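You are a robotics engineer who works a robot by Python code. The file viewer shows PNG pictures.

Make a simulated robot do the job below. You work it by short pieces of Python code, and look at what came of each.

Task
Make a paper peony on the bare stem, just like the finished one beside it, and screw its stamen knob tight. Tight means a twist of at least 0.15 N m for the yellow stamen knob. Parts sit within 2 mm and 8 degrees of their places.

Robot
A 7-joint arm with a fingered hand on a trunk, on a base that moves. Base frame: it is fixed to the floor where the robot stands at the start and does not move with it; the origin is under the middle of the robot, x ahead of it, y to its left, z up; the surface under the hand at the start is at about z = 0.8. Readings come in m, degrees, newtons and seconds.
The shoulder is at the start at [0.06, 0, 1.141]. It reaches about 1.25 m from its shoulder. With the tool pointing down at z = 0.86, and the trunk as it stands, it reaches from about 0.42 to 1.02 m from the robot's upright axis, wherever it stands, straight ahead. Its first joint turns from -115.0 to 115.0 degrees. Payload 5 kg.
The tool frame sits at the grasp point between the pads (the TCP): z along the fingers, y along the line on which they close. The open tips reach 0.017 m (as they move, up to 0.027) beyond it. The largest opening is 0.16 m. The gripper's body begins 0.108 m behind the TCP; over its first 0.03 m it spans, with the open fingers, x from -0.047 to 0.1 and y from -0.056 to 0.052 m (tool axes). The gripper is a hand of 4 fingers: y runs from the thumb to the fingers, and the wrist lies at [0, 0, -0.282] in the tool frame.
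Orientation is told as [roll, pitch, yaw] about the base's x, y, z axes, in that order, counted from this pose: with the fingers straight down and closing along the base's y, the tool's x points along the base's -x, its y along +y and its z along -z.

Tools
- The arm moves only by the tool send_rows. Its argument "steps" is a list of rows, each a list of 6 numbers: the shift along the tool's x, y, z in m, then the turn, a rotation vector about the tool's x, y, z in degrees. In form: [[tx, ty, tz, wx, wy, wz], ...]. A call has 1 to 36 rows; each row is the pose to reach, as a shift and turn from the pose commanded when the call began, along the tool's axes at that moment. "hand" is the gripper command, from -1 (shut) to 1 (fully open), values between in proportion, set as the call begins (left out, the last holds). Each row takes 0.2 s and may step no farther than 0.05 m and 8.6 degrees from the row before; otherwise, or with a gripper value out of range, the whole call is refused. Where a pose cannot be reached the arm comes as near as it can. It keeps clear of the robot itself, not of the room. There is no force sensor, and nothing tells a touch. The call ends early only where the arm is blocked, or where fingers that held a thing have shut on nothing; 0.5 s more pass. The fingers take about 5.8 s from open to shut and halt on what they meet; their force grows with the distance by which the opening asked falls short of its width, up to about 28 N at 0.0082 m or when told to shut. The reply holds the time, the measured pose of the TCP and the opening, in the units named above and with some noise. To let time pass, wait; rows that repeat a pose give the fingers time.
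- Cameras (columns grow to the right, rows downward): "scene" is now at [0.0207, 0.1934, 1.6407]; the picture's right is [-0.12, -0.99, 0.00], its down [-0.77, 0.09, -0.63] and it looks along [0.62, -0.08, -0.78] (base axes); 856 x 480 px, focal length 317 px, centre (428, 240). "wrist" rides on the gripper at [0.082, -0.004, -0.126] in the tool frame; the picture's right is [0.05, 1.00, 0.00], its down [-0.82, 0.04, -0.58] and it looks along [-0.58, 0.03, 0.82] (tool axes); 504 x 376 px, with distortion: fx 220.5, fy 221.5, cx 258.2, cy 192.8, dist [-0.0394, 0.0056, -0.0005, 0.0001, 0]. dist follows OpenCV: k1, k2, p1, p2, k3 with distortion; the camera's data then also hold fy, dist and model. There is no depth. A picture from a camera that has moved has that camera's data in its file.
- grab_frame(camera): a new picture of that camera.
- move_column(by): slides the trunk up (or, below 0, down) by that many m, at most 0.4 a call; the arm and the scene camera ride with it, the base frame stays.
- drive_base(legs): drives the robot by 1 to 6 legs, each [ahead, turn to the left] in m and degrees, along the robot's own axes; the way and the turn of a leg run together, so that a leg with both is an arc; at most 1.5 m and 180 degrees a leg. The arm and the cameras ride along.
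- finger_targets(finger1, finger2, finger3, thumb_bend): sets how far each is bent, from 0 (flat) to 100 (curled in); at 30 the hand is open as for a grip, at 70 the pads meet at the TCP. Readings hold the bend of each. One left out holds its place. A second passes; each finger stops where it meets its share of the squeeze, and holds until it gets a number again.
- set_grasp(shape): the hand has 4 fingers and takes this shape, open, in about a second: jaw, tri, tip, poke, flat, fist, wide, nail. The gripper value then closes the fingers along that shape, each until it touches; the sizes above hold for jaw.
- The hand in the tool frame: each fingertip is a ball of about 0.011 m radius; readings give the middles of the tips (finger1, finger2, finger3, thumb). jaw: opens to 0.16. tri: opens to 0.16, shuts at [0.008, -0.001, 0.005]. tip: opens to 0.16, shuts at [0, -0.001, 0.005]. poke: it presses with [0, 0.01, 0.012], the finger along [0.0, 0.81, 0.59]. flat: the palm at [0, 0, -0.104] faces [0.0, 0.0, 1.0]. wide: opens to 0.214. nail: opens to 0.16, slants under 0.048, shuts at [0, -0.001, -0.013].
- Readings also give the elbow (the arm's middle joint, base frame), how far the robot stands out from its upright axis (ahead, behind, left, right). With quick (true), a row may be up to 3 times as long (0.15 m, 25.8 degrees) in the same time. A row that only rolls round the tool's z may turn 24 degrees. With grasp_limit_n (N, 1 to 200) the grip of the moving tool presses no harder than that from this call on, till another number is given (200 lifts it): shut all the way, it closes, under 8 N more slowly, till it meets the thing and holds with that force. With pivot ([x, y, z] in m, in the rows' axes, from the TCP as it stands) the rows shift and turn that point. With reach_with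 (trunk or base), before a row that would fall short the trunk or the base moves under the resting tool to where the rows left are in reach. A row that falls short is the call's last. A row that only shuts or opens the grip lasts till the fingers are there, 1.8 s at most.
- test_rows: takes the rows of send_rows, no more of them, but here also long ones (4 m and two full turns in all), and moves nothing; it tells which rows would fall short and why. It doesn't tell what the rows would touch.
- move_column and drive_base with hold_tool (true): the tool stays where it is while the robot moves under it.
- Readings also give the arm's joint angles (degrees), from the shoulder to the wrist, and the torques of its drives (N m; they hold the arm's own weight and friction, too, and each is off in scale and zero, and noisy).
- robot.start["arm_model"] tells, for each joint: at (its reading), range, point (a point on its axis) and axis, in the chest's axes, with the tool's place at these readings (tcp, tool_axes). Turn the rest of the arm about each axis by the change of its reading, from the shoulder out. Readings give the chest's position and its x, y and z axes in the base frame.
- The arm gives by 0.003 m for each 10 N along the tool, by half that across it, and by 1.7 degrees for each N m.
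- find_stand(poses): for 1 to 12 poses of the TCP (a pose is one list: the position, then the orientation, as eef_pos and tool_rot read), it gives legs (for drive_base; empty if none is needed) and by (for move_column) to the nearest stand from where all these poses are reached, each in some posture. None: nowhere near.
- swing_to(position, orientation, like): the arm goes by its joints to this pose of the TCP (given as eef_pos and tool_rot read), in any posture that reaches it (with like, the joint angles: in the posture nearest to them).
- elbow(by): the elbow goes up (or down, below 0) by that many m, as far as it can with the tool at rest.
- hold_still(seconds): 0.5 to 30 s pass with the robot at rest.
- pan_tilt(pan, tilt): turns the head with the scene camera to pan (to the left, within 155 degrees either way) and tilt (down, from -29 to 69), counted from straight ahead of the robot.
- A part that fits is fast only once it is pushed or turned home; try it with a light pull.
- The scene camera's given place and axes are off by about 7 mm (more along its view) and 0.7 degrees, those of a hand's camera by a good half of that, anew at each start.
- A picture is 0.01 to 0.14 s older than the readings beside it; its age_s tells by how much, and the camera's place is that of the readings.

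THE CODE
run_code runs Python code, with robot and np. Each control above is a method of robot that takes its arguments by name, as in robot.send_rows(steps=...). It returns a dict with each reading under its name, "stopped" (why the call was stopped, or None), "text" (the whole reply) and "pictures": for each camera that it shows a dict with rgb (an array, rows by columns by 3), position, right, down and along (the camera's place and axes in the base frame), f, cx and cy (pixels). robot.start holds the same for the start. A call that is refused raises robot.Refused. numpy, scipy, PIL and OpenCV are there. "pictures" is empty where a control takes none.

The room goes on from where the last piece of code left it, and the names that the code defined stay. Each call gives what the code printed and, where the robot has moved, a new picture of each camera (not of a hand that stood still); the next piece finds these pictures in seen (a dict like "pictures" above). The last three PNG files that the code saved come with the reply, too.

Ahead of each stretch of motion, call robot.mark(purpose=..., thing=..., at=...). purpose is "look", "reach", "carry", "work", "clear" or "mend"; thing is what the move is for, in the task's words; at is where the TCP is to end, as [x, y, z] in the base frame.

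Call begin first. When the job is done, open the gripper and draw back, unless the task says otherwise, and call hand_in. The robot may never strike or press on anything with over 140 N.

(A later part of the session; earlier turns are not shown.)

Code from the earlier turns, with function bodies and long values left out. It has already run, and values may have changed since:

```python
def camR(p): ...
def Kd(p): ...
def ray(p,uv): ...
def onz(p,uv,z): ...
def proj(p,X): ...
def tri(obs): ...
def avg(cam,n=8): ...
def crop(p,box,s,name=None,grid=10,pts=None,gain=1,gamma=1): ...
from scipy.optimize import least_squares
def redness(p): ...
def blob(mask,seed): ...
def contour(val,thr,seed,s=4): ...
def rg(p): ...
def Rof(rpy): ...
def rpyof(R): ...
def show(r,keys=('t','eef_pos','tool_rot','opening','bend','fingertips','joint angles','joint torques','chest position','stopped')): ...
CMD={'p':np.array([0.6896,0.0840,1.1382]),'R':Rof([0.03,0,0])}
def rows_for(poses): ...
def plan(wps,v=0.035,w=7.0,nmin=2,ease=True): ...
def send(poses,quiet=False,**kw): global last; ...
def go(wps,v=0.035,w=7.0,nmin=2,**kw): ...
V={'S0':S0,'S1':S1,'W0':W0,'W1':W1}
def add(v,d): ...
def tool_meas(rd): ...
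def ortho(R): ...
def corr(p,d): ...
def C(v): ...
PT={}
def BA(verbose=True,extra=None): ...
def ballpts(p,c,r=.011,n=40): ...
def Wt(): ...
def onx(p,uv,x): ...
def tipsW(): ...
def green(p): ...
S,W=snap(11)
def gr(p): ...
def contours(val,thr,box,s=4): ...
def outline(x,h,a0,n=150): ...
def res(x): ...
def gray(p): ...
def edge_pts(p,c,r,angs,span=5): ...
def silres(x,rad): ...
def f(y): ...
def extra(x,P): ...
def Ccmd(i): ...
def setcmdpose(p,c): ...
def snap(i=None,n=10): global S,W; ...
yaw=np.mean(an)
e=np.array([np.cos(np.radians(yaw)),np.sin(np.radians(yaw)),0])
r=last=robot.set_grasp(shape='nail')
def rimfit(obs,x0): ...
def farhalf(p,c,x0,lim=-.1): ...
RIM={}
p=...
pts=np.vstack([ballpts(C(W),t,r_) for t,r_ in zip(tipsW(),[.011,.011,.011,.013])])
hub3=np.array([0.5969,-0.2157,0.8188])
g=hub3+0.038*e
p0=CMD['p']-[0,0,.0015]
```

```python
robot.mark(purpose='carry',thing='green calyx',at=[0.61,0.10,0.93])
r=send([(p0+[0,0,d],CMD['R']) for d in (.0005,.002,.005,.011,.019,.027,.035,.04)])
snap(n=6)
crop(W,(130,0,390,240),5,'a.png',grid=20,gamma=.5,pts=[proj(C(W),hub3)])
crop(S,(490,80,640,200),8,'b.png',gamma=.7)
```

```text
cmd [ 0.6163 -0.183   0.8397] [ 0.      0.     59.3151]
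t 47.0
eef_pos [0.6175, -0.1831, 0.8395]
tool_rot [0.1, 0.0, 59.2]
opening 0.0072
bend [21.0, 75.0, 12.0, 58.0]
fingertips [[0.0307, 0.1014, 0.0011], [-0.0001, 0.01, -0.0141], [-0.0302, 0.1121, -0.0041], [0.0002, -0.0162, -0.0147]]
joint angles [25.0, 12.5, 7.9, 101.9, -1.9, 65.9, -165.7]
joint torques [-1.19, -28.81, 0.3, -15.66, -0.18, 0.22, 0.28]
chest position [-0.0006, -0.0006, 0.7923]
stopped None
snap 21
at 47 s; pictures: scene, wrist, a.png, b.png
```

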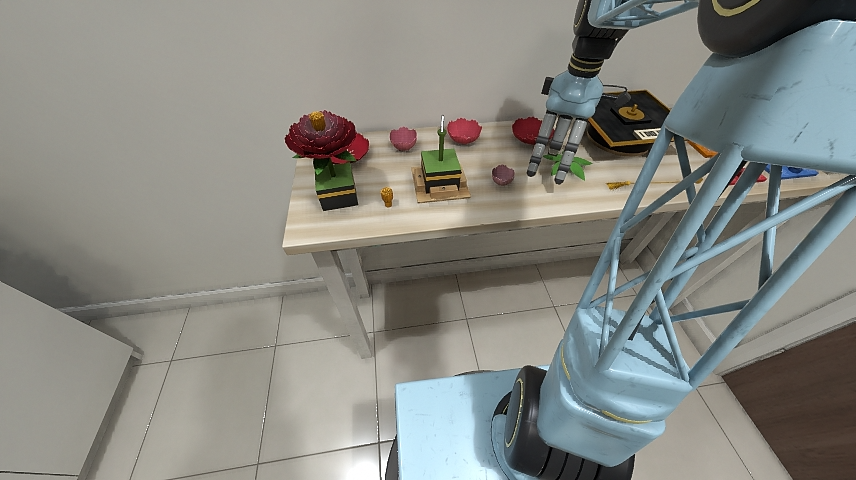

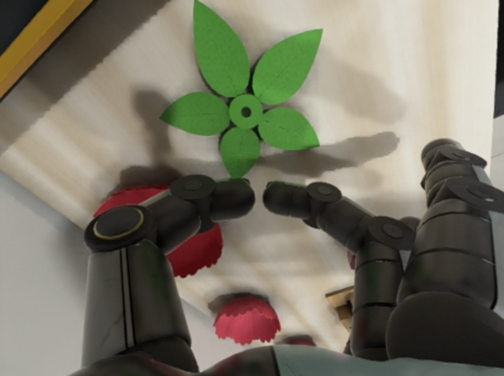

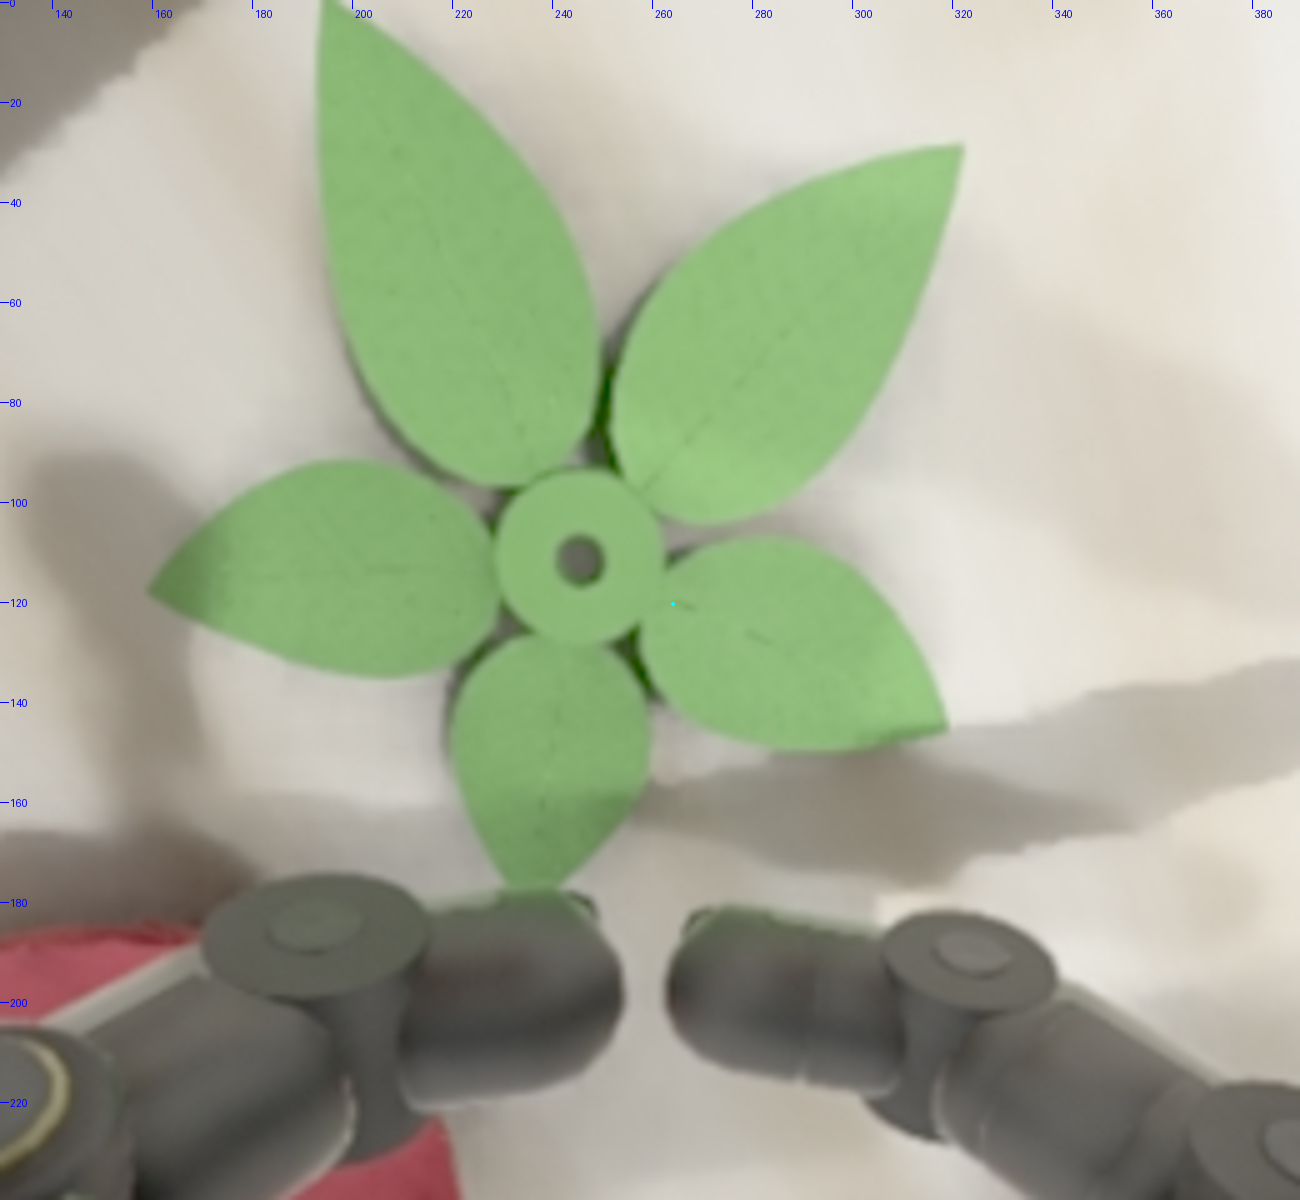

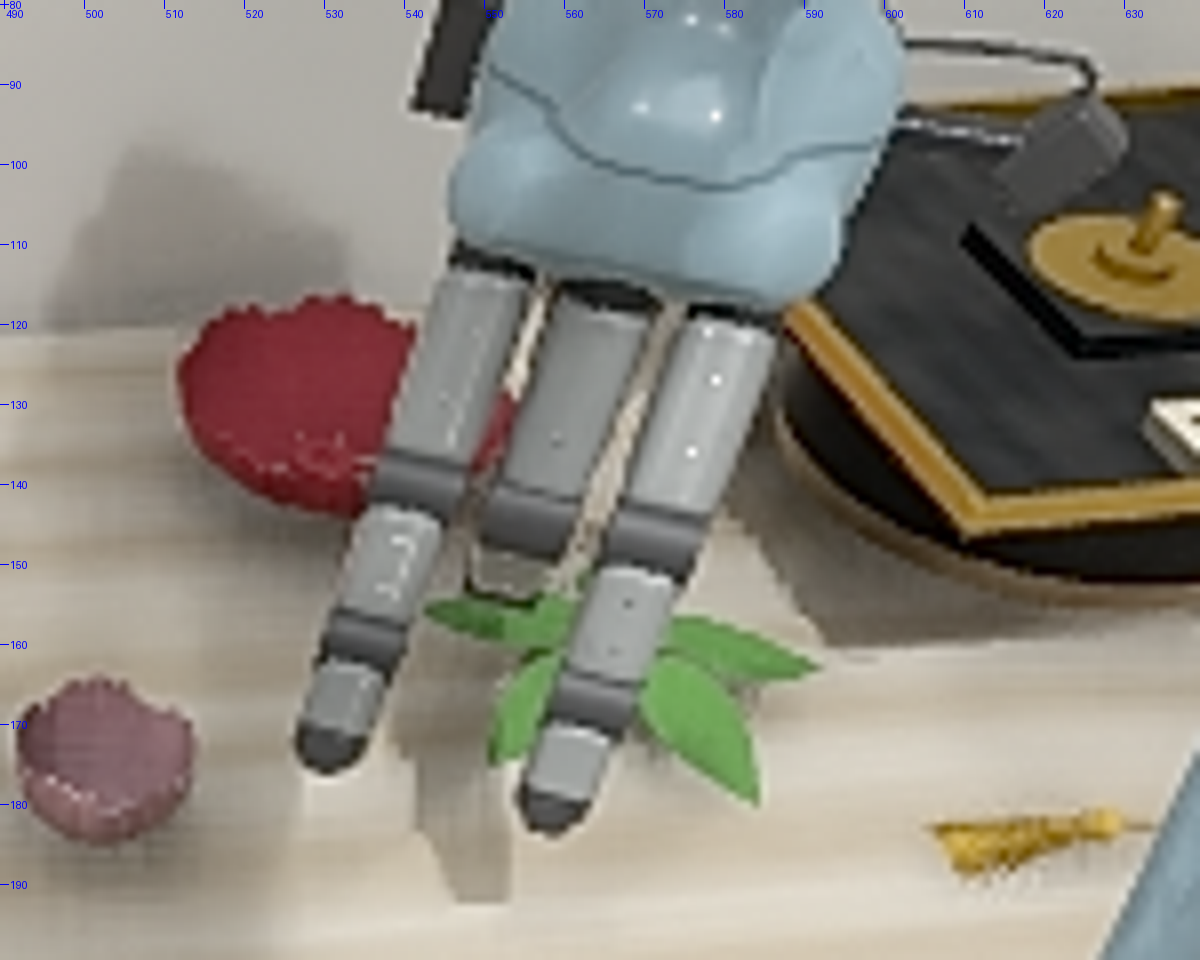

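```python
def calyx_pose(v,uvh,tips):
    p=C(v);h=onz(p,uvh,.8188);an=[]
    for uv in tips:
        d=onz(p,uv,.8014)-h;an.append(np.degrees(np.arctan2(d[1],d[0]))%72);print(np.hypot(*d[:2]),an[-1])
    return h,np.mean(an)
hub4,yaw=calyx_pose('W21',(245.6,111.4),[(158.5,117.4),(322.6,28),(319.5,145.7)]);print(hub4,yaw)
print('tassel',onz(C('W2'),(86,10),.802),onz(C('W3'),(191,29),.802))
print('edge',onz(C('W2'),(290,4),.8),onz(C('W2'),(490,88),.8),onz(C('W3'),(332,0),.8))
crop(V['S18'],(505,110,560,150),16,'a.png',gamma=.7);crop(V['S21'],(505,110,560,150),16,'b.png',gamma=.7)
crop(V['W21'],(200,160,320,225),12,'c.png',gamma=.45)
```

```text
0.06546217115445949 51.421142620256106
0.06458173054415224 51.320223440190546
0.06484337950547392 50.96170530723367
[ 0.6047 -0.2265  0.8188] 51.234357122560105
tassel [ 0.5266 -0.2898  0.802 ] [ 0.5268 -0.2883  0.802 ]
edge [ 0.4359 -0.0143  0.8   ] [0.4282 0.358  0.8   ] [ 0.4374 -0.2295  0.8   ]
at 47 s; pictures: a.png, b.png, c.png
```

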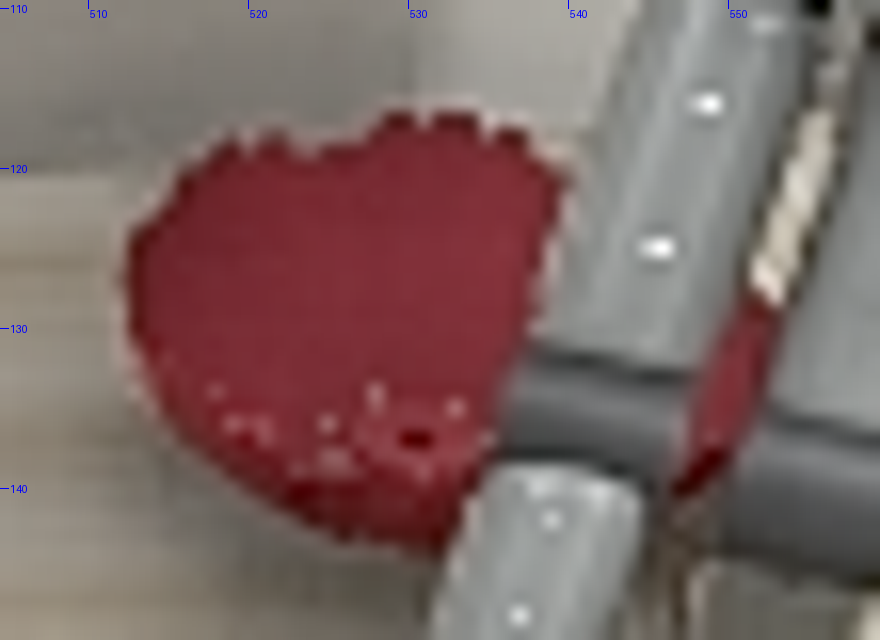

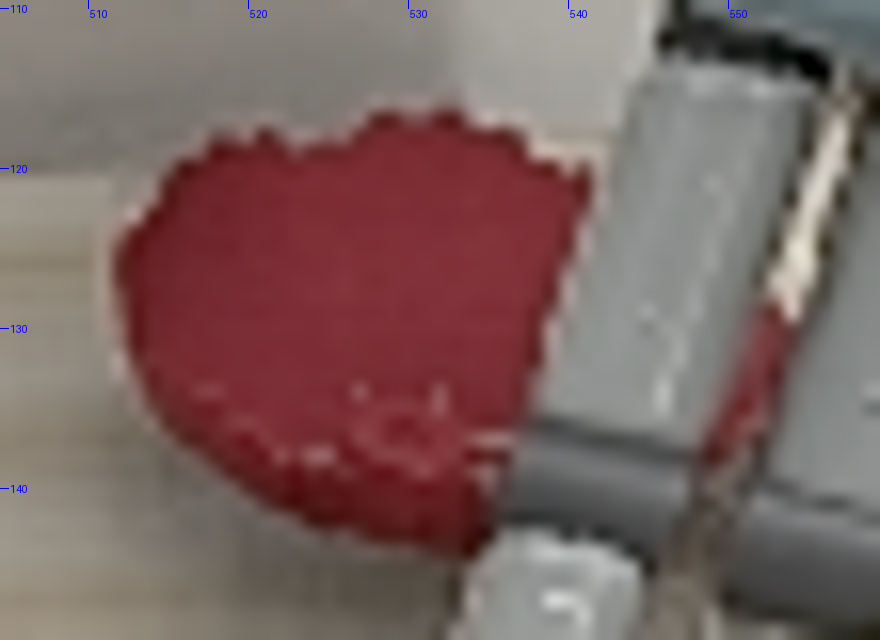

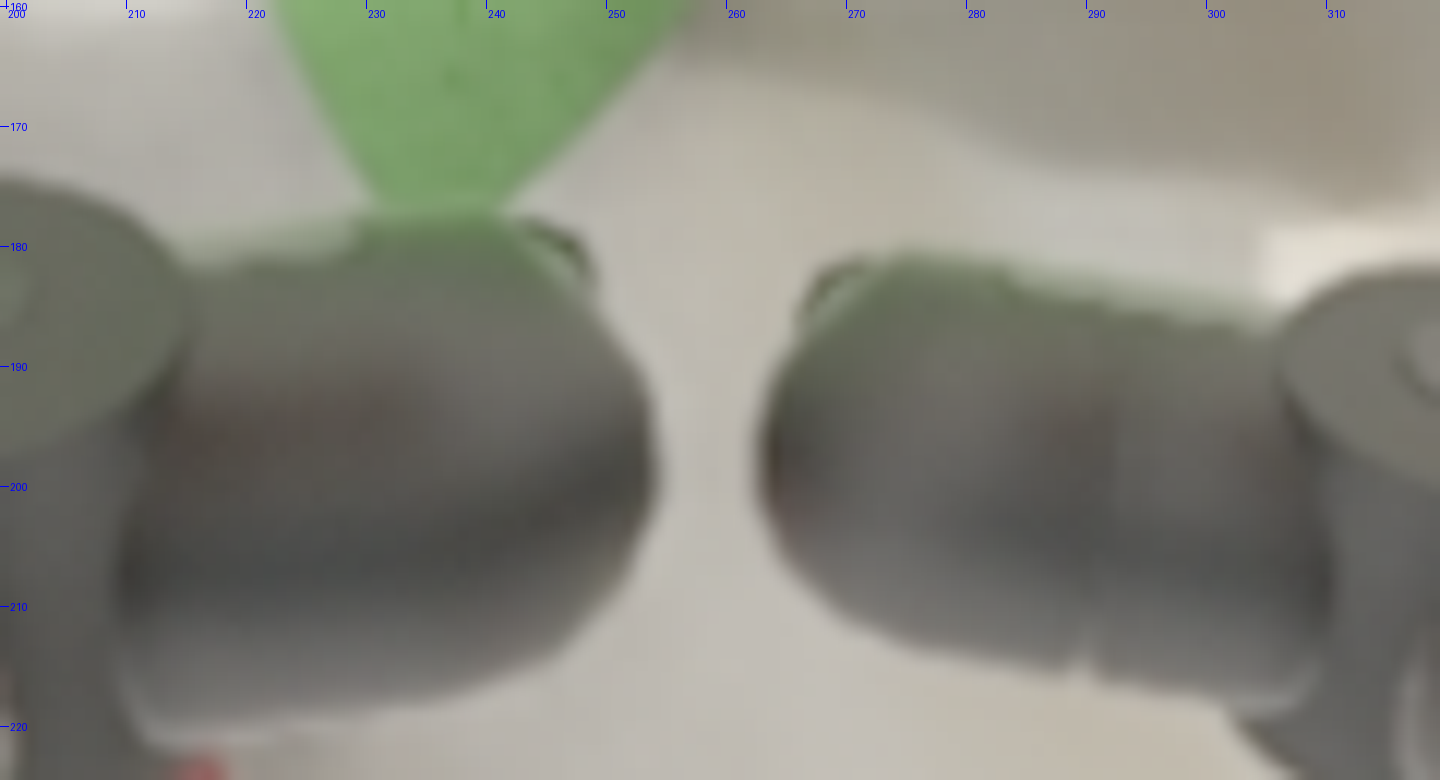

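```python
e=np.array([np.cos(np.radians(yaw)),np.sin(np.radians(yaw)),0])
g=hub4+0.0395*e; g[2]=0.8022
g2=g+[-0.075,0.045,0]
robot.mark(purpose='mend',thing='green calyx',at=g2.tolist())
r=go([(g+[0,0,.022],[0,0,yaw])],nmin=5,hand=0.037/0.08-1,grasp_limit_n=200)
if last['opening']>0.034:
    r=go([(g,[0,0,yaw])],v=.012,quiet=True)
    snap(n=2);crop(W,(130,0,390,240),3,'a.png',grid=20,gamma=.6,pts=[proj(C(W),hub4)])
    uv=proj(C(W),hub4+[0.008,0,0]); ok=green(W)[int(uv[1]),int(uv[0])]; print(ok,last['joint torques'])
    if ok>15 and last['joint torques'][3]<-14.5:
        r=go([(g2,[0,0,yaw])],v=.012)
snap(n=6)
```

```text
cmd [ 0.6294 -0.1957  0.8242] [ 0.      0.     51.2344]
t 48.6
eef_pos [0.6289, -0.197, 0.8245]
tool_rot [-0.1, 0.0, 51.1]
opening 0.0355
bend [1.0, 65.0, 3.0, 50.0]
fingertips [[0.0301, 0.1253, -0.0149], [-0.0003, 0.0296, -0.0129], [-0.0305, 0.1221, -0.0115], [-0.0002, -0.0306, -0.0135]]
joint angles [24.6, 14.6, 6.6, 101.0, -1.8, 64.4, -158.5]
joint torques [-2.21, -29.89, 0.78, -16.15, -0.18, 0.18, 0.36]
chest position [-0.0007, -0.0006, 0.7923]
stopped None
snap 22
69.25 [-0.83, -30.65, 0.89, -15.04, -0.21, 0.13, 0.37]
cmd [ 0.5544 -0.1507  0.8022] [ 0.      0.     51.2344]
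t 52.0
eef_pos [0.5561, -0.1489, 0.8011]
tool_rot [-0.2, 0.0, 51.1]
opening 0.0355
bend [1.0, 65.0, 3.0, 50.0]
fingertips [[0.0301, 0.1253, -0.0149], [-0.0003, 0.0296, -0.0129], [-0.0305, 0.1221, -0.0115], [-0.0002, -0.0306, -0.0135]]
joint angles [23.9, 6.6, 7.5, 114.5, -1.0, 58.8, -157.0]
joint torques [-1.9, -22.39, 0.31, -15.45, -0.29, 0.28, 0.33]
chest position [-0.0007, -0.0005, 0.7923]
stopped None
snap 23
at 52 s; pictures: scene, wrist, a.png
```

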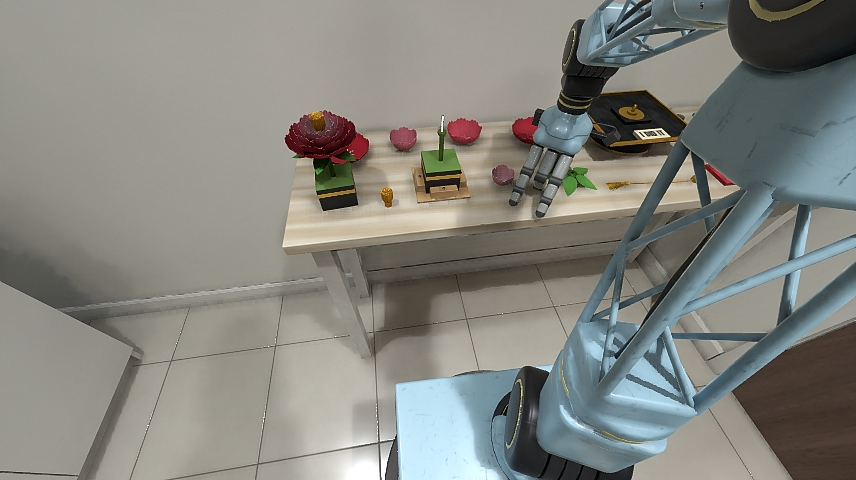

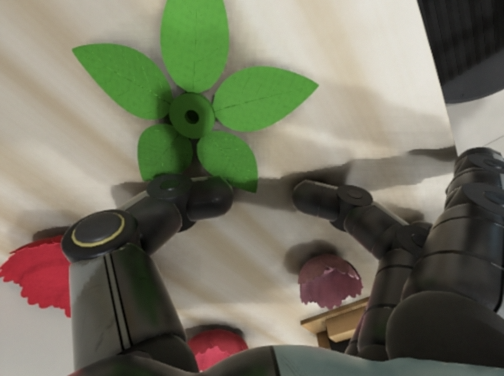

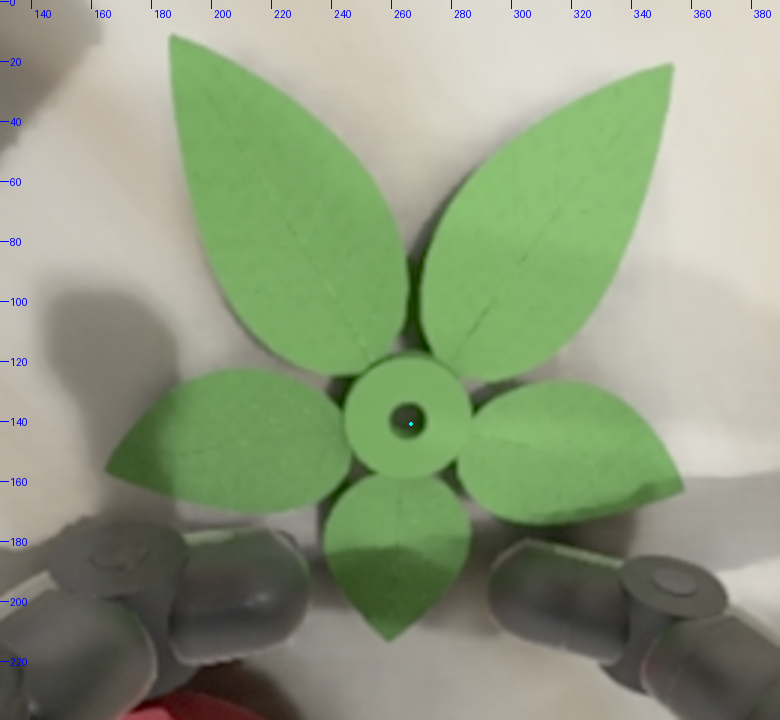

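```python
crop(W,(60,20,330,220),5,'b.png',grid=20,gamma=.6)
hub5,a5=calyx_pose('W23',(191.5,117),[(72,48.5),(319.5,85.3),(256,192)]);print(hub5,a5)
yaw=a5+36
e=np.array([np.cos(np.radians(yaw)),np.sin(np.radians(yaw)),0])
g=hub5+0.0135*e; g[2]=0.85
robot.mark(purpose='reach',thing='green calyx',at=[g[0],g[1],0.801])
r=go([(CMD['p']+[0.002,0.003,.02],[0,0,yaw])],v=.02,quiet=True)
r=go([(CMD['p']+[0.0,-0.008,.022],[0,0,yaw]),(g,[0,0,yaw])],v=.025,hand=0.064/0.08-1)
snap(n=6)
crop(W,(130,40,390,240),5,'a.png',grid=20,gamma=.6,pts=[proj(C(W),hub5)])
```

```text
0.06465681902546802 9.498880032741283
0.06531510458035802 9.482705591937815
0.06488475845102243 10.175083719069676
[ 0.5518 -0.2129  0.8188] 9.718889781249592
cmd [ 0.5613 -0.2033  0.85  ] [ 0.      0.     45.7189]
t 54.5
eef_pos [0.5632, -0.2043, 0.8479]
tool_rot [-0.2, 0.0, 45.6]
opening 0.0637
bend [1.0, 55.0, 3.0, 45.0]
fingertips [[0.0301, 0.1253, -0.0149], [-0.0001, 0.0433, 0.0002], [-0.0305, 0.1221, -0.0115], [-0.0003, -0.0453, -0.0014]]
joint angles [26.5, 7.1, 4.7, 107.5, -0.5, 65.3, -157.3]
joint torques [-1.56, -24.21, 0.58, -15.4, -0.31, 0.1, 0.32]
chest position [-0.0007, -0.0005, 0.7923]
stopped None
snap 24
at 54 s; pictures: scene, wrist, b.png, a.png
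```

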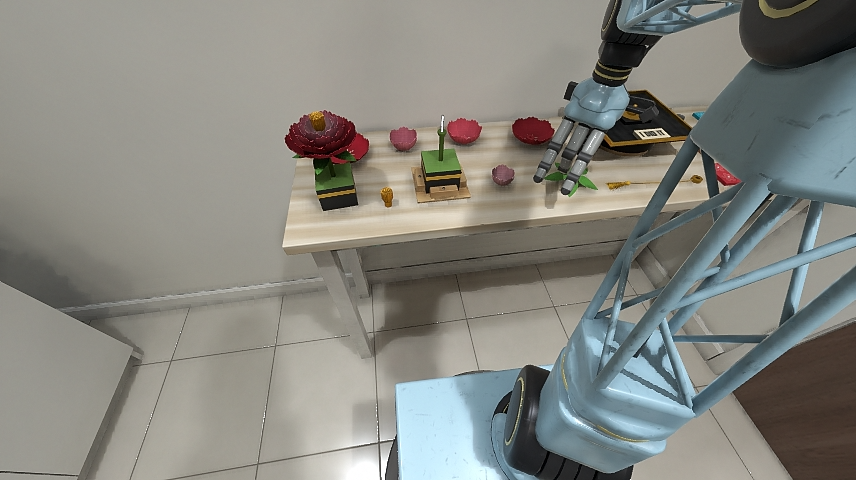

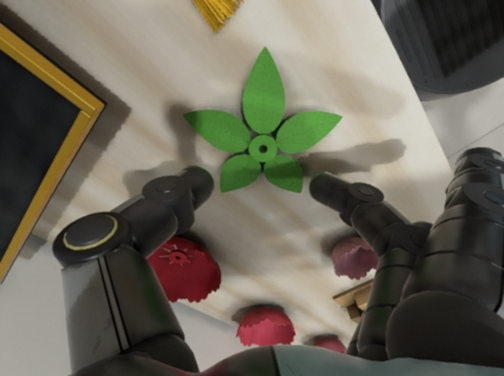

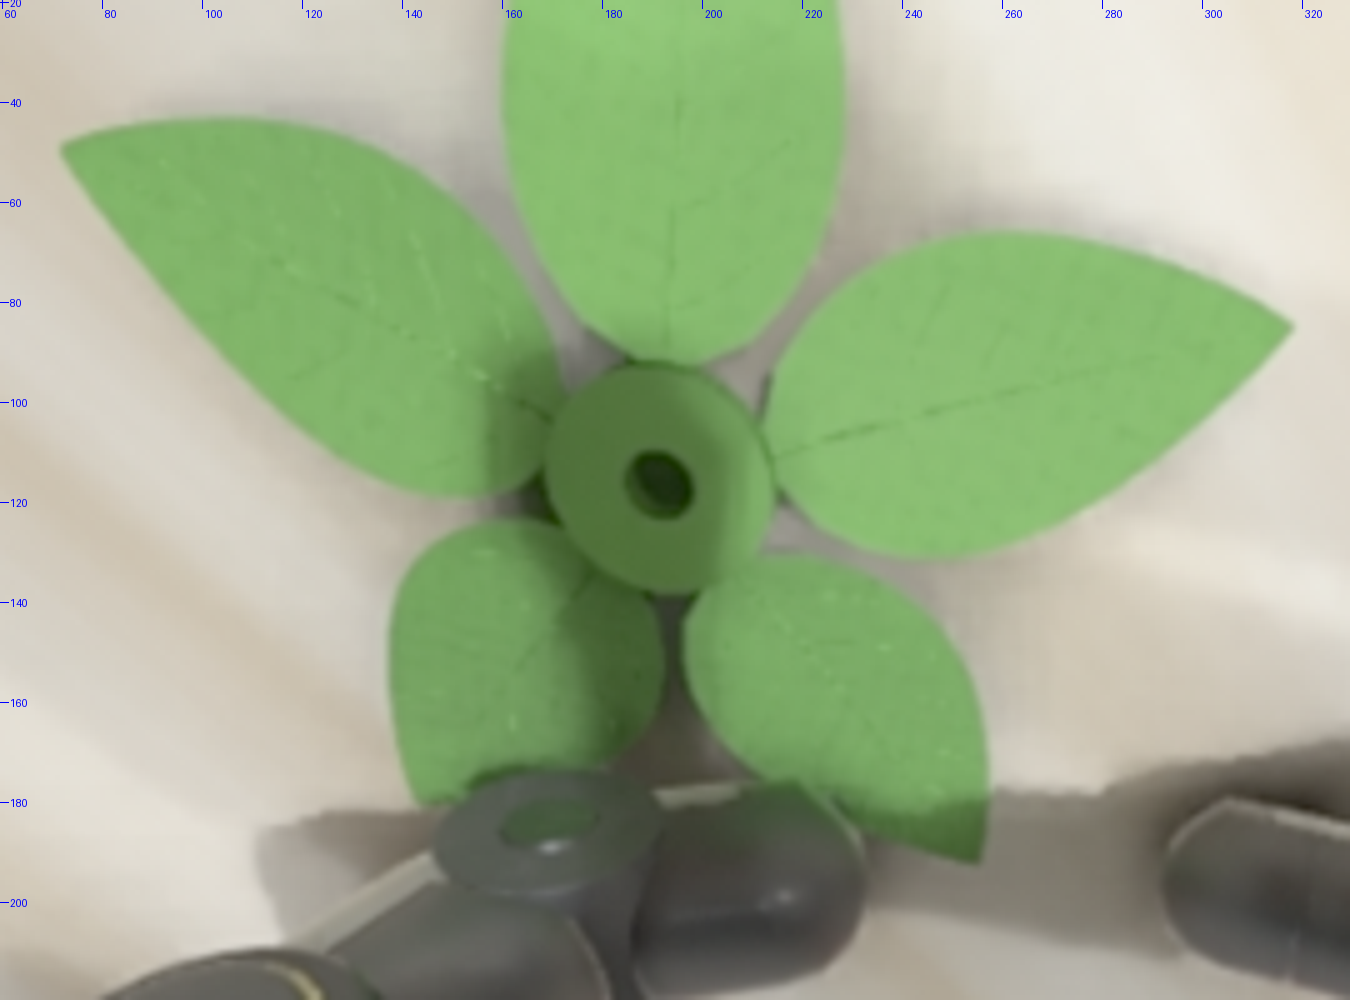

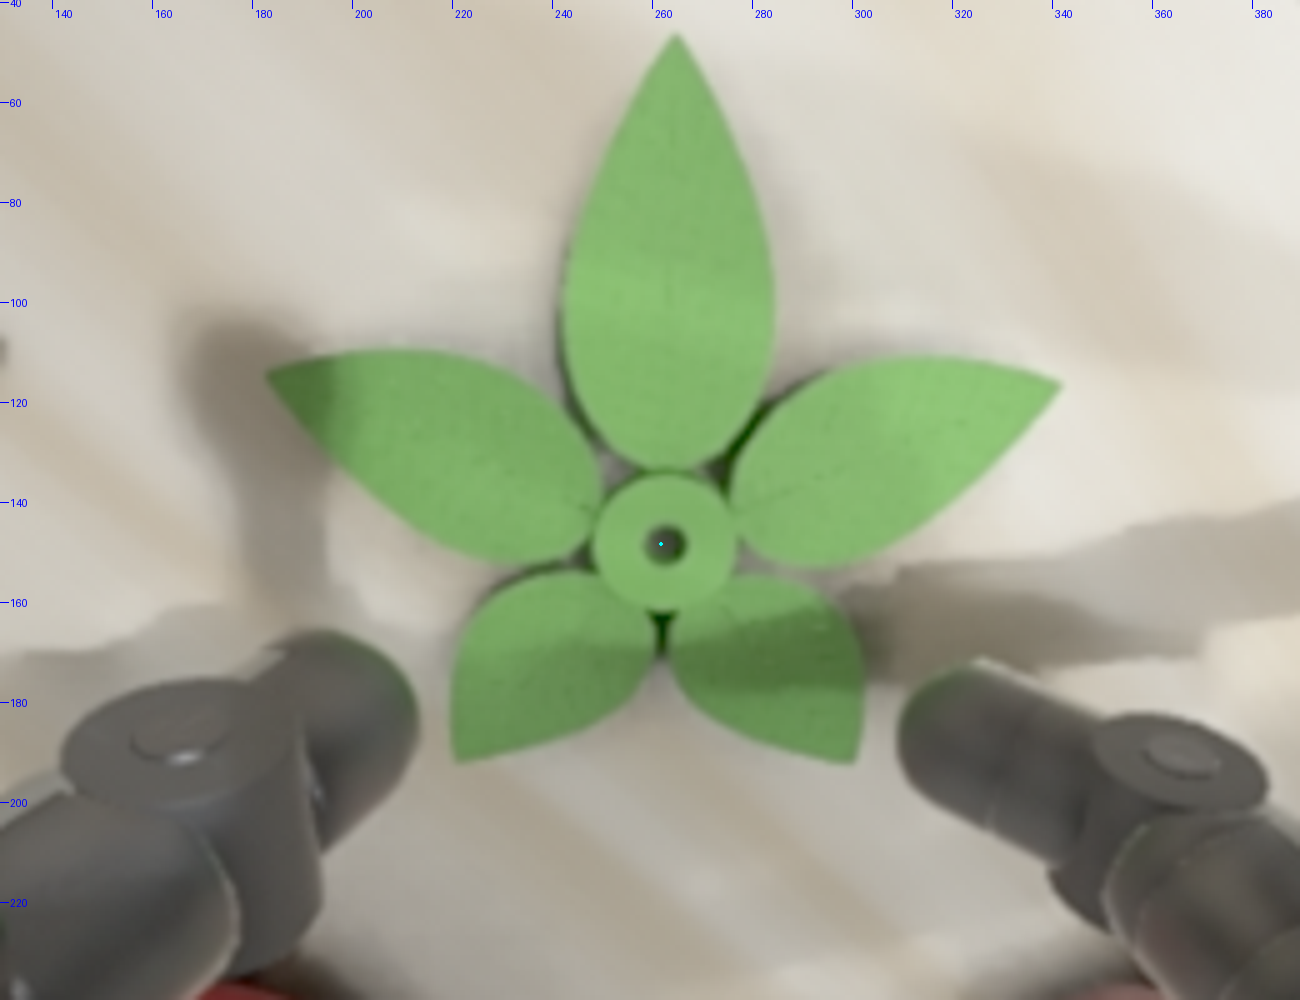

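```python
hub5=(hub5+onz(C('W24'),(262.6,148.4),.8188))/2
g=hub5+0.013*e; g[2]=0.8105
r=go([(g,[0,0,yaw])],v=.012,hand=0.058/0.08-1)
snap(n=4)
crop(W,(130,40,390,240),5,'a.png',grid=20,gamma=.6,pts=[proj(C(W),hub5)])
```

```text
cmd [ 0.5607 -0.2034  0.8105] [ 0.      0.     45.7189]
t 55.9
eef_pos [0.5605, -0.2044, 0.8101]
tool_rot [-0.2, 0.0, 45.6]
opening 0.0563
bend [1.0, 56.0, 4.0, 43.0]
fingertips [[0.0301, 0.1253, -0.0149], [-0.0004, 0.0421, -0.0038], [-0.0301, 0.1214, -0.0121], [0.0002, -0.0412, -0.0057]]
joint angles [26.4, 8.6, 4.7, 110.7, -0.7, 60.6, -157.1]
joint torques [-2.36, -24.92, 0.36, -15.26, -0.35, 0.2, 0.42]
chest position [-0.0007, -0.0006, 0.7922]
stopped None
snap 25
at 56 s; pictures: scene, wrist, a.png
```

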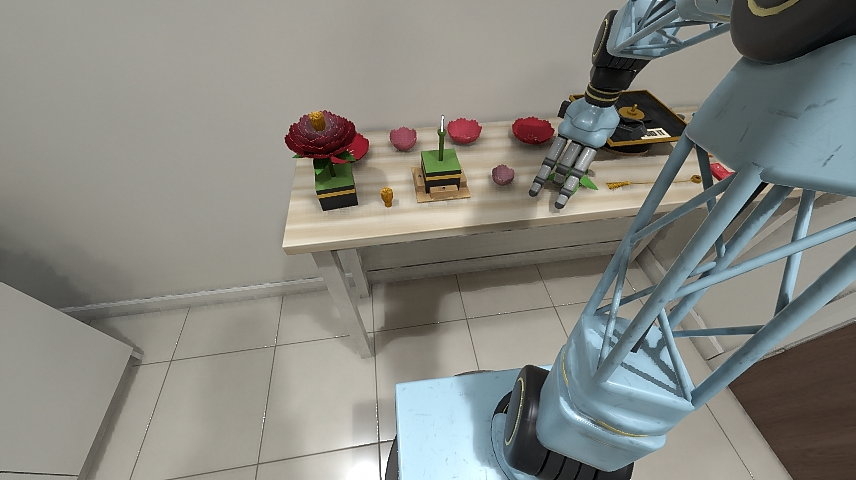

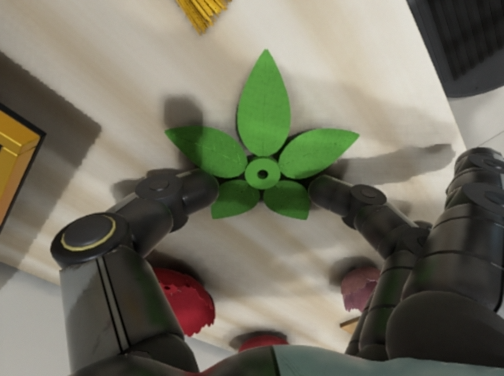

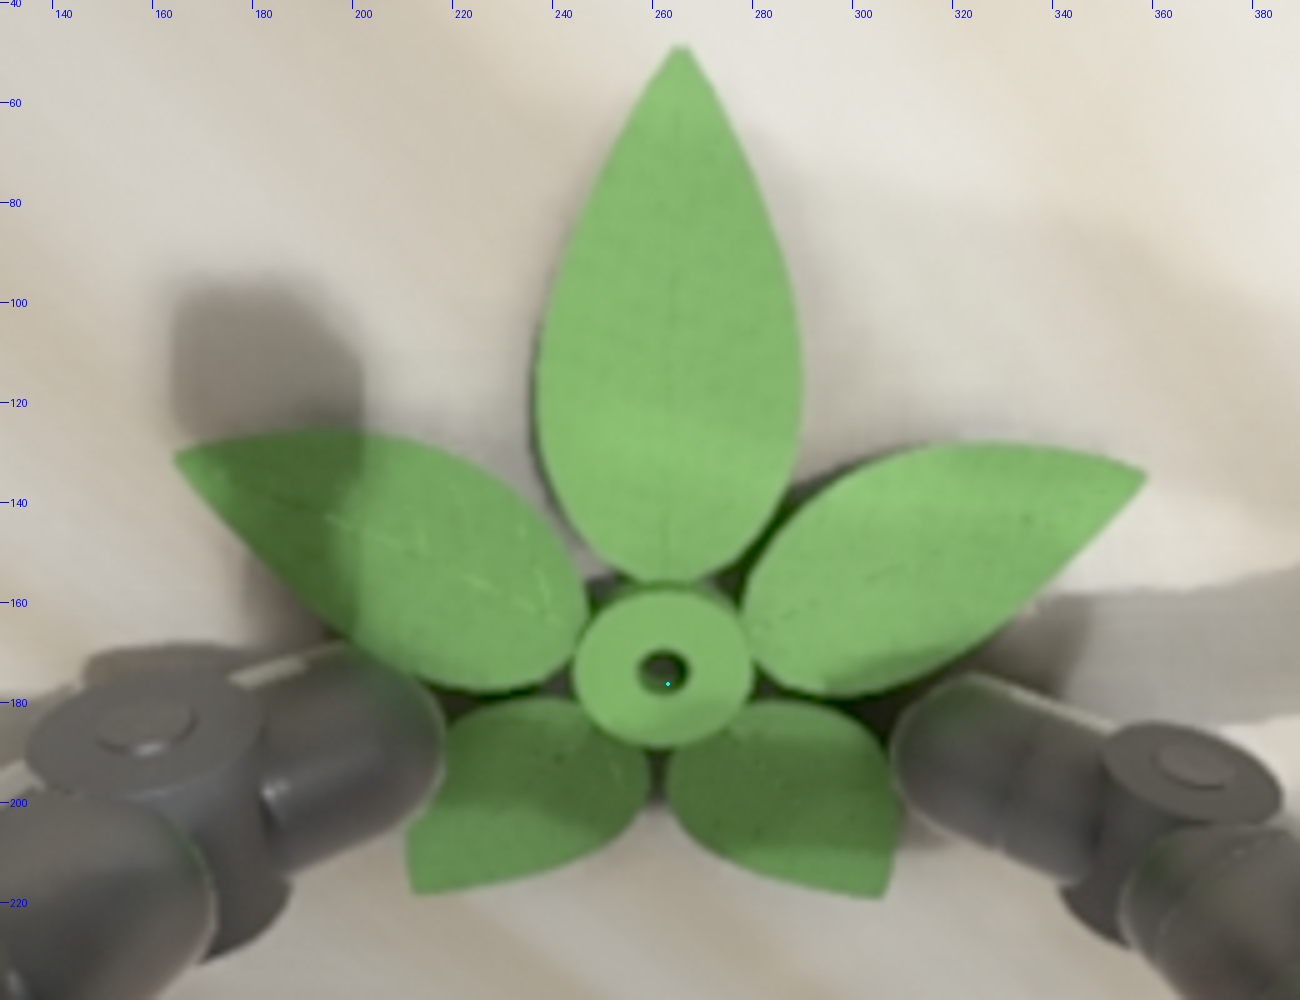

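```python
p0=CMD['p'].copy()
r=send([(p0-[0,0,d],CMD['R']) for d in (.002,.004,.005,.0055,.0058,.006)],hand=0.018/0.08-1,grasp_limit_n=5)
snap(n=4)
crop(W,(130,40,390,240),5,'a.png',grid=20,gamma=.6,pts=[proj(C(W),hub5)])
```

```text
cmd [ 0.5607 -0.2034  0.8045] [ 0.      0.     45.7189]
t 57.6
eef_pos [0.5608, -0.2033, 0.8082]
tool_rot [-0.5, 0.0, 45.7]
opening 0.046
bend [17.0, 63.0, 15.0, 49.0]
fingertips [[0.0302, 0.1071, -0.0019], [0.0, 0.033, -0.0111], [-0.0299, 0.11, -0.0028], [-0.0007, -0.0378, -0.0104]]
joint angles [26.3, 8.6, 4.7, 111.1, -1.0, 59.9, -156.8]
joint torques [-1.34, -18.77, -0.16, -11.59, -0.2, 0.03, 0.49]
chest position [-0.0009, -0.0005, 0.7923]
stopped None
snap 26
at 58 s; pictures: scene, wrist, a.png
```

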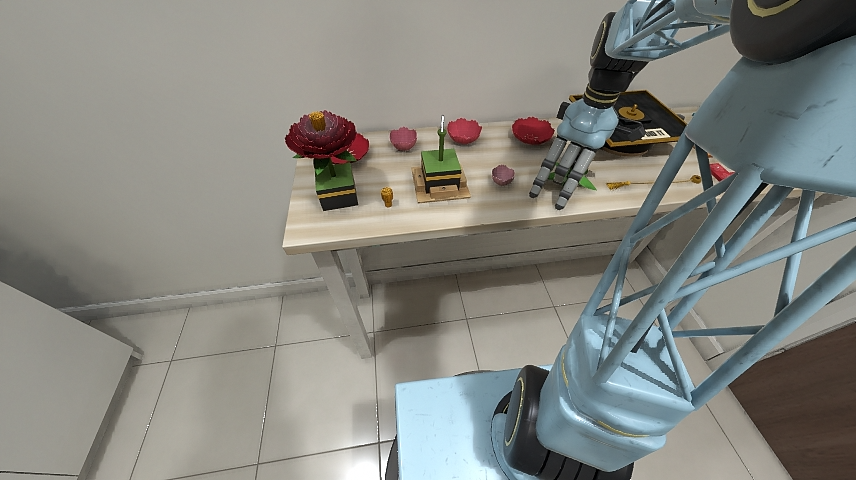

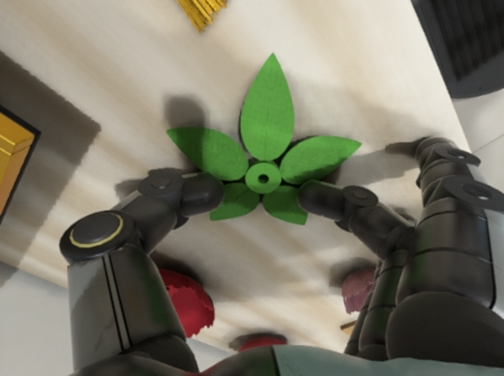

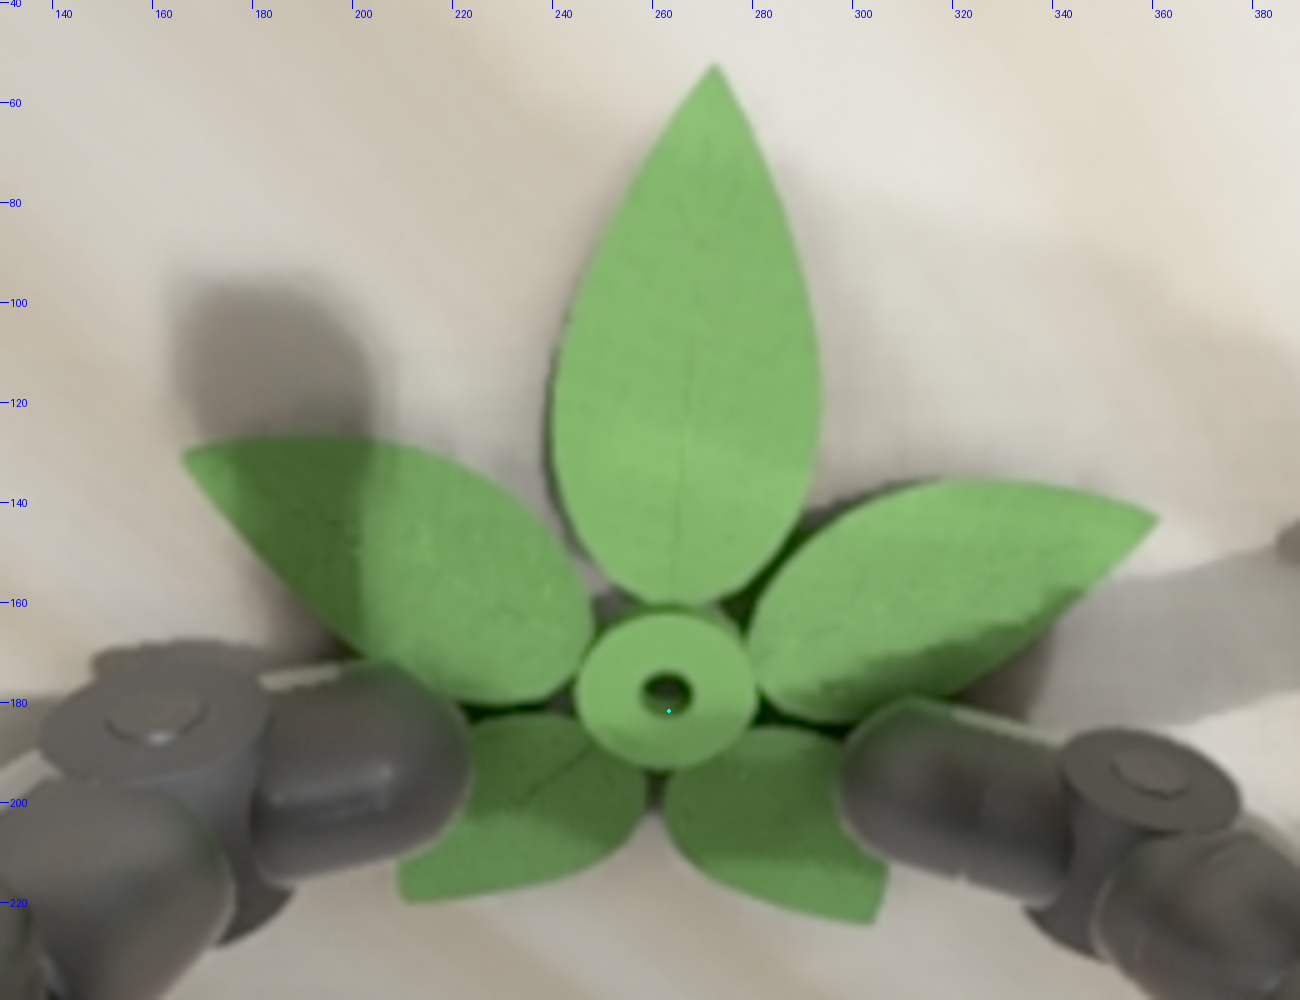

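```python
p0=CMD['p'].copy()
robot.mark(purpose='carry',thing='green calyx',at=[0.585,0.10,0.93])
r=send([(p0+[0,0,d],CMD['R']) for d in (.002,.0035,.0045,.0055,.0065,.0075,.0085,.0095,.0105,.012,.014,.017,.021,.025)])
snap(n=6)
crop(W,(130,20,390,240),5,'a.png',grid=20,gamma=.6,pts=[proj(C(W),hub5)])
crop(S,(510,120,640,220),9,'b.png',gamma=.7)
```

```text
cmd [ 0.5607 -0.2034  0.8295] [ 0.      0.     45.7189]
t 60.7
eef_pos [0.561, -0.2041, 0.8272]
tool_rot [-0.2, -0.1, 45.7]
opening 0.0434
bend [23.0, 65.0, 22.0, 50.0]
fingertips [[0.0299, 0.1003, 0.0016], [-0.0006, 0.0299, -0.0107], [-0.0304, 0.0996, 0.002], [0.0001, -0.0366, -0.0121]]
joint angles [26.4, 7.7, 4.7, 109.5, -0.7, 62.6, -157.1]
joint torques [-1.62, -24.69, 0.67, -15.86, -0.24, 0.22, 0.47]
chest position [-0.0007, -0.0006, 0.7923]
stopped None
snap 27
at 61 s; pictures: scene, wrist, a.png, b.png
```

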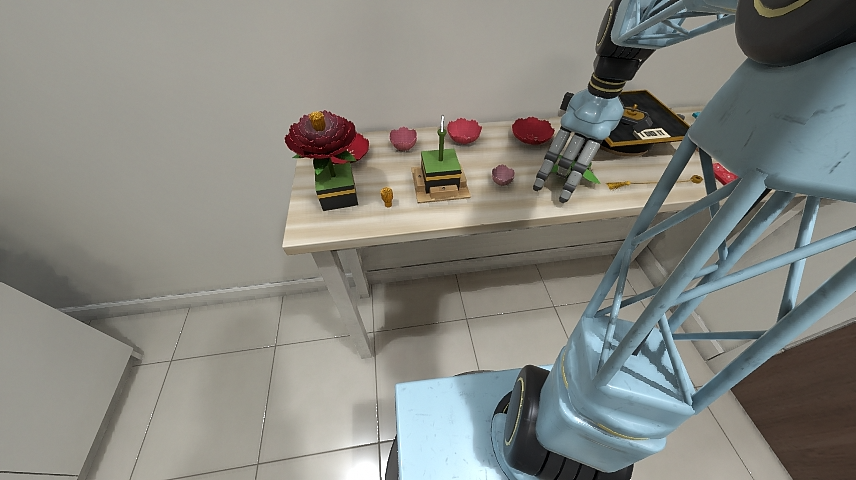

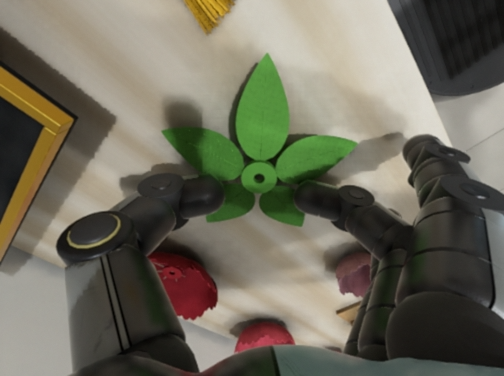

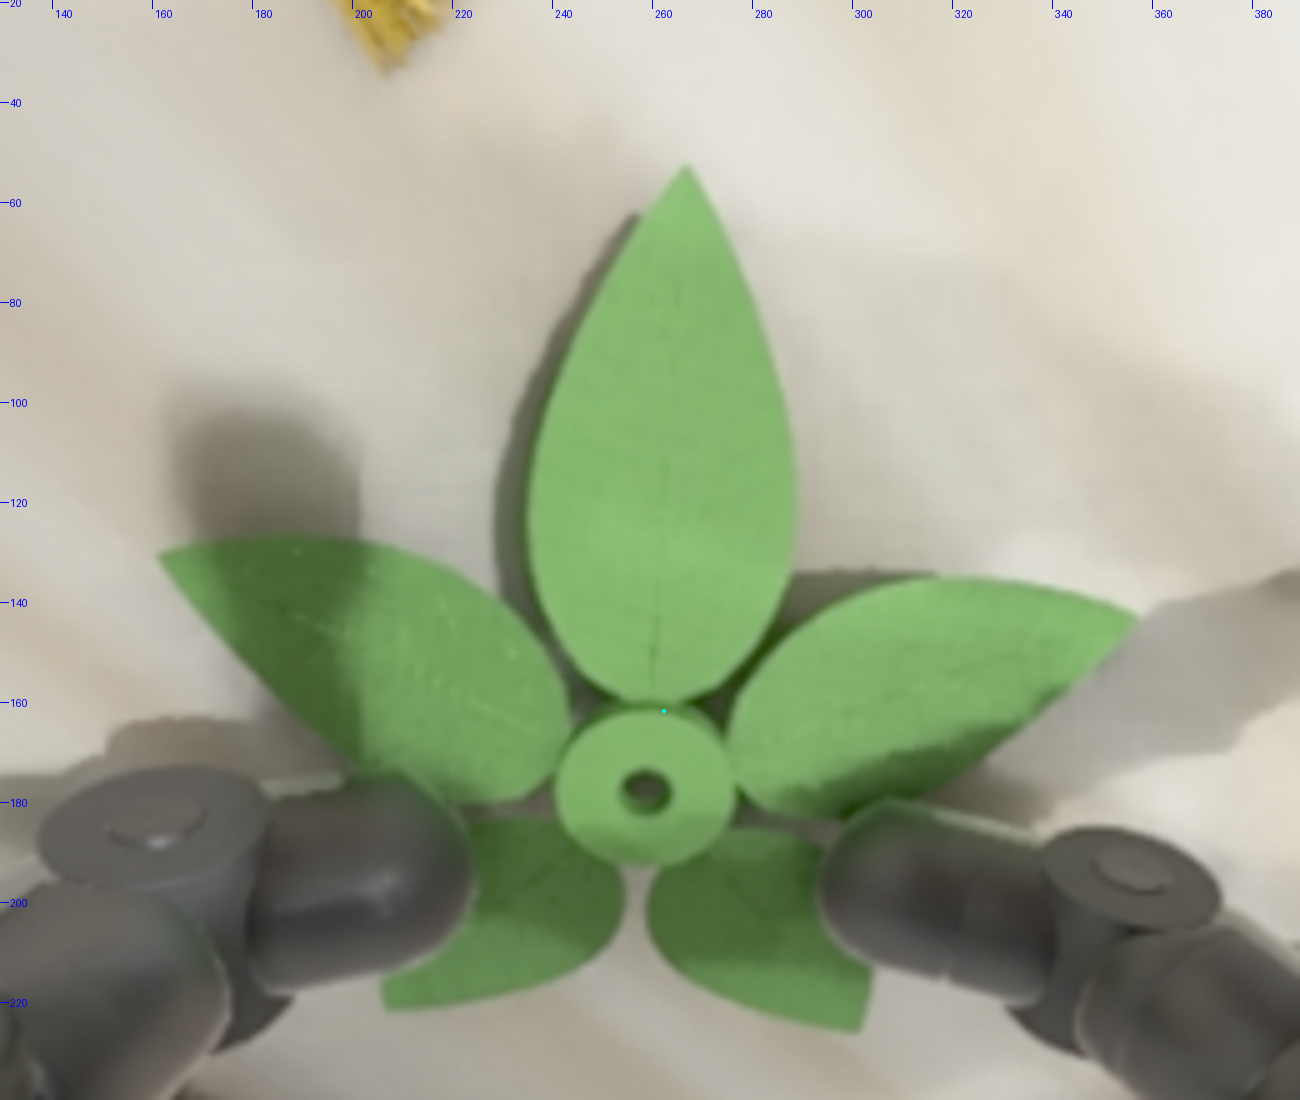

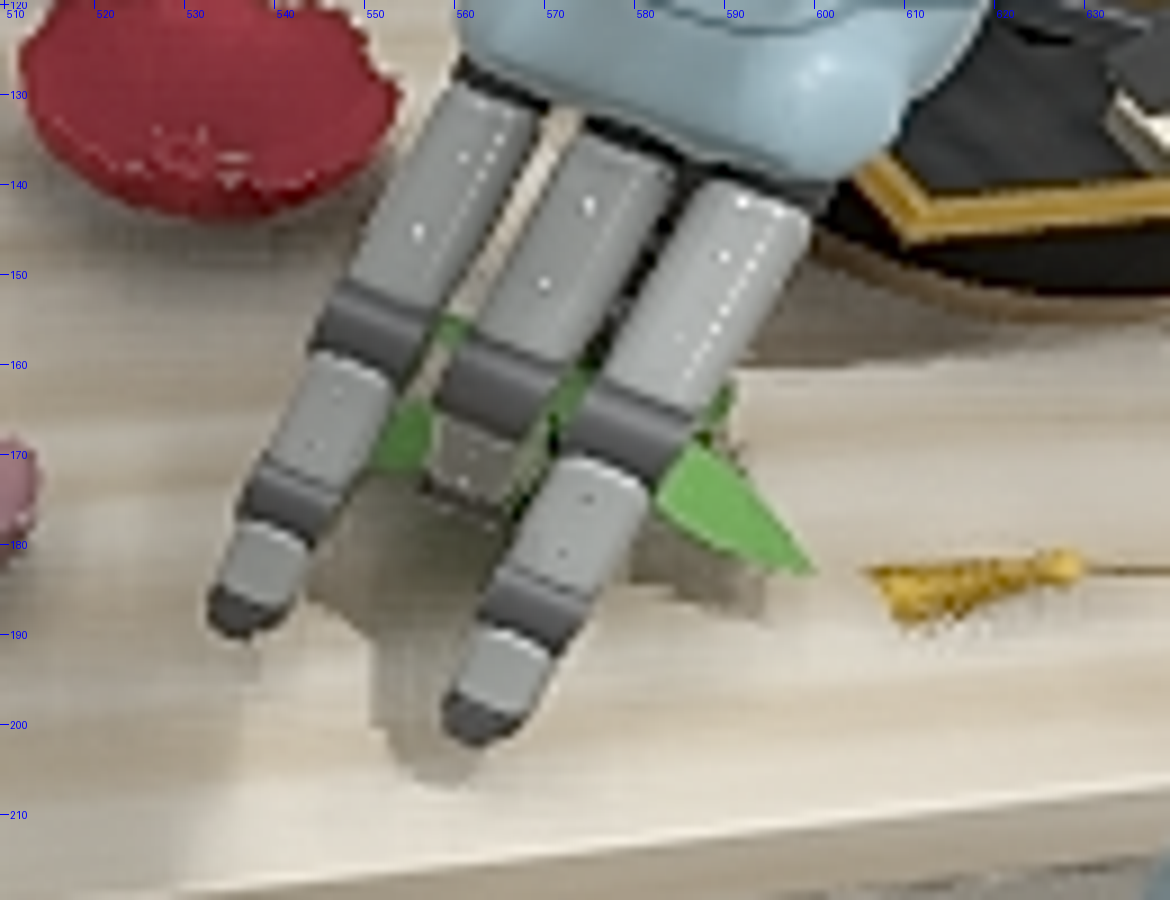

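```python
yaw=-10.5
hubT=onz(Wt(),(258.7,177.6),-0.0105);print(hubT)
Rp=Rof([0,0,yaw]); e=-Rp[:,0]
g=PT['pintop']+[0,0,.032]-0.05*e-Rp@hubT
r=go([([0.552,-0.165,0.92],[0,0,35]),([0.54,-0.03,1.002],[0,0,8]),(g,Rp)],v=.03,w=5)
snap(n=12)
crop(W,(130,20,390,240),5,'a.png',grid=20,gamma=.6,pts=[proj(C(W),PT[k]) for k in PT])
crop(S,(380,50,520,180),8,'b.png',gamma=.7)
```

```text
[ 0.0134 -0.0027 -0.0105]
cmd [0.5365 0.1062 0.991 ] [  0.    0.  -10.5]
t 64.2
eef_pos [0.5363, 0.1072, 0.9898]
tool_rot [0.0, 0.0, -10.3]
opening 0.0431
bend [23.0, 65.0, 22.0, 46.0]
fingertips [[0.0299, 0.1003, 0.0016], [-0.0001, 0.0288, -0.011], [-0.0304, 0.0996, 0.002], [0.0001, -0.0366, -0.0121]]
joint angles [8.9, -2.2, 20.8, 100.1, 0.7, 81.9, -67.8]
joint torques [-2.07, -17.9, 0.68, -16.9, -0.37, 0.03, 0.37]
chest position [-0.0006, -0.0005, 0.7923]
stopped None
snap 28
at 64 s; pictures: scene, wrist, a.png, b.png
```

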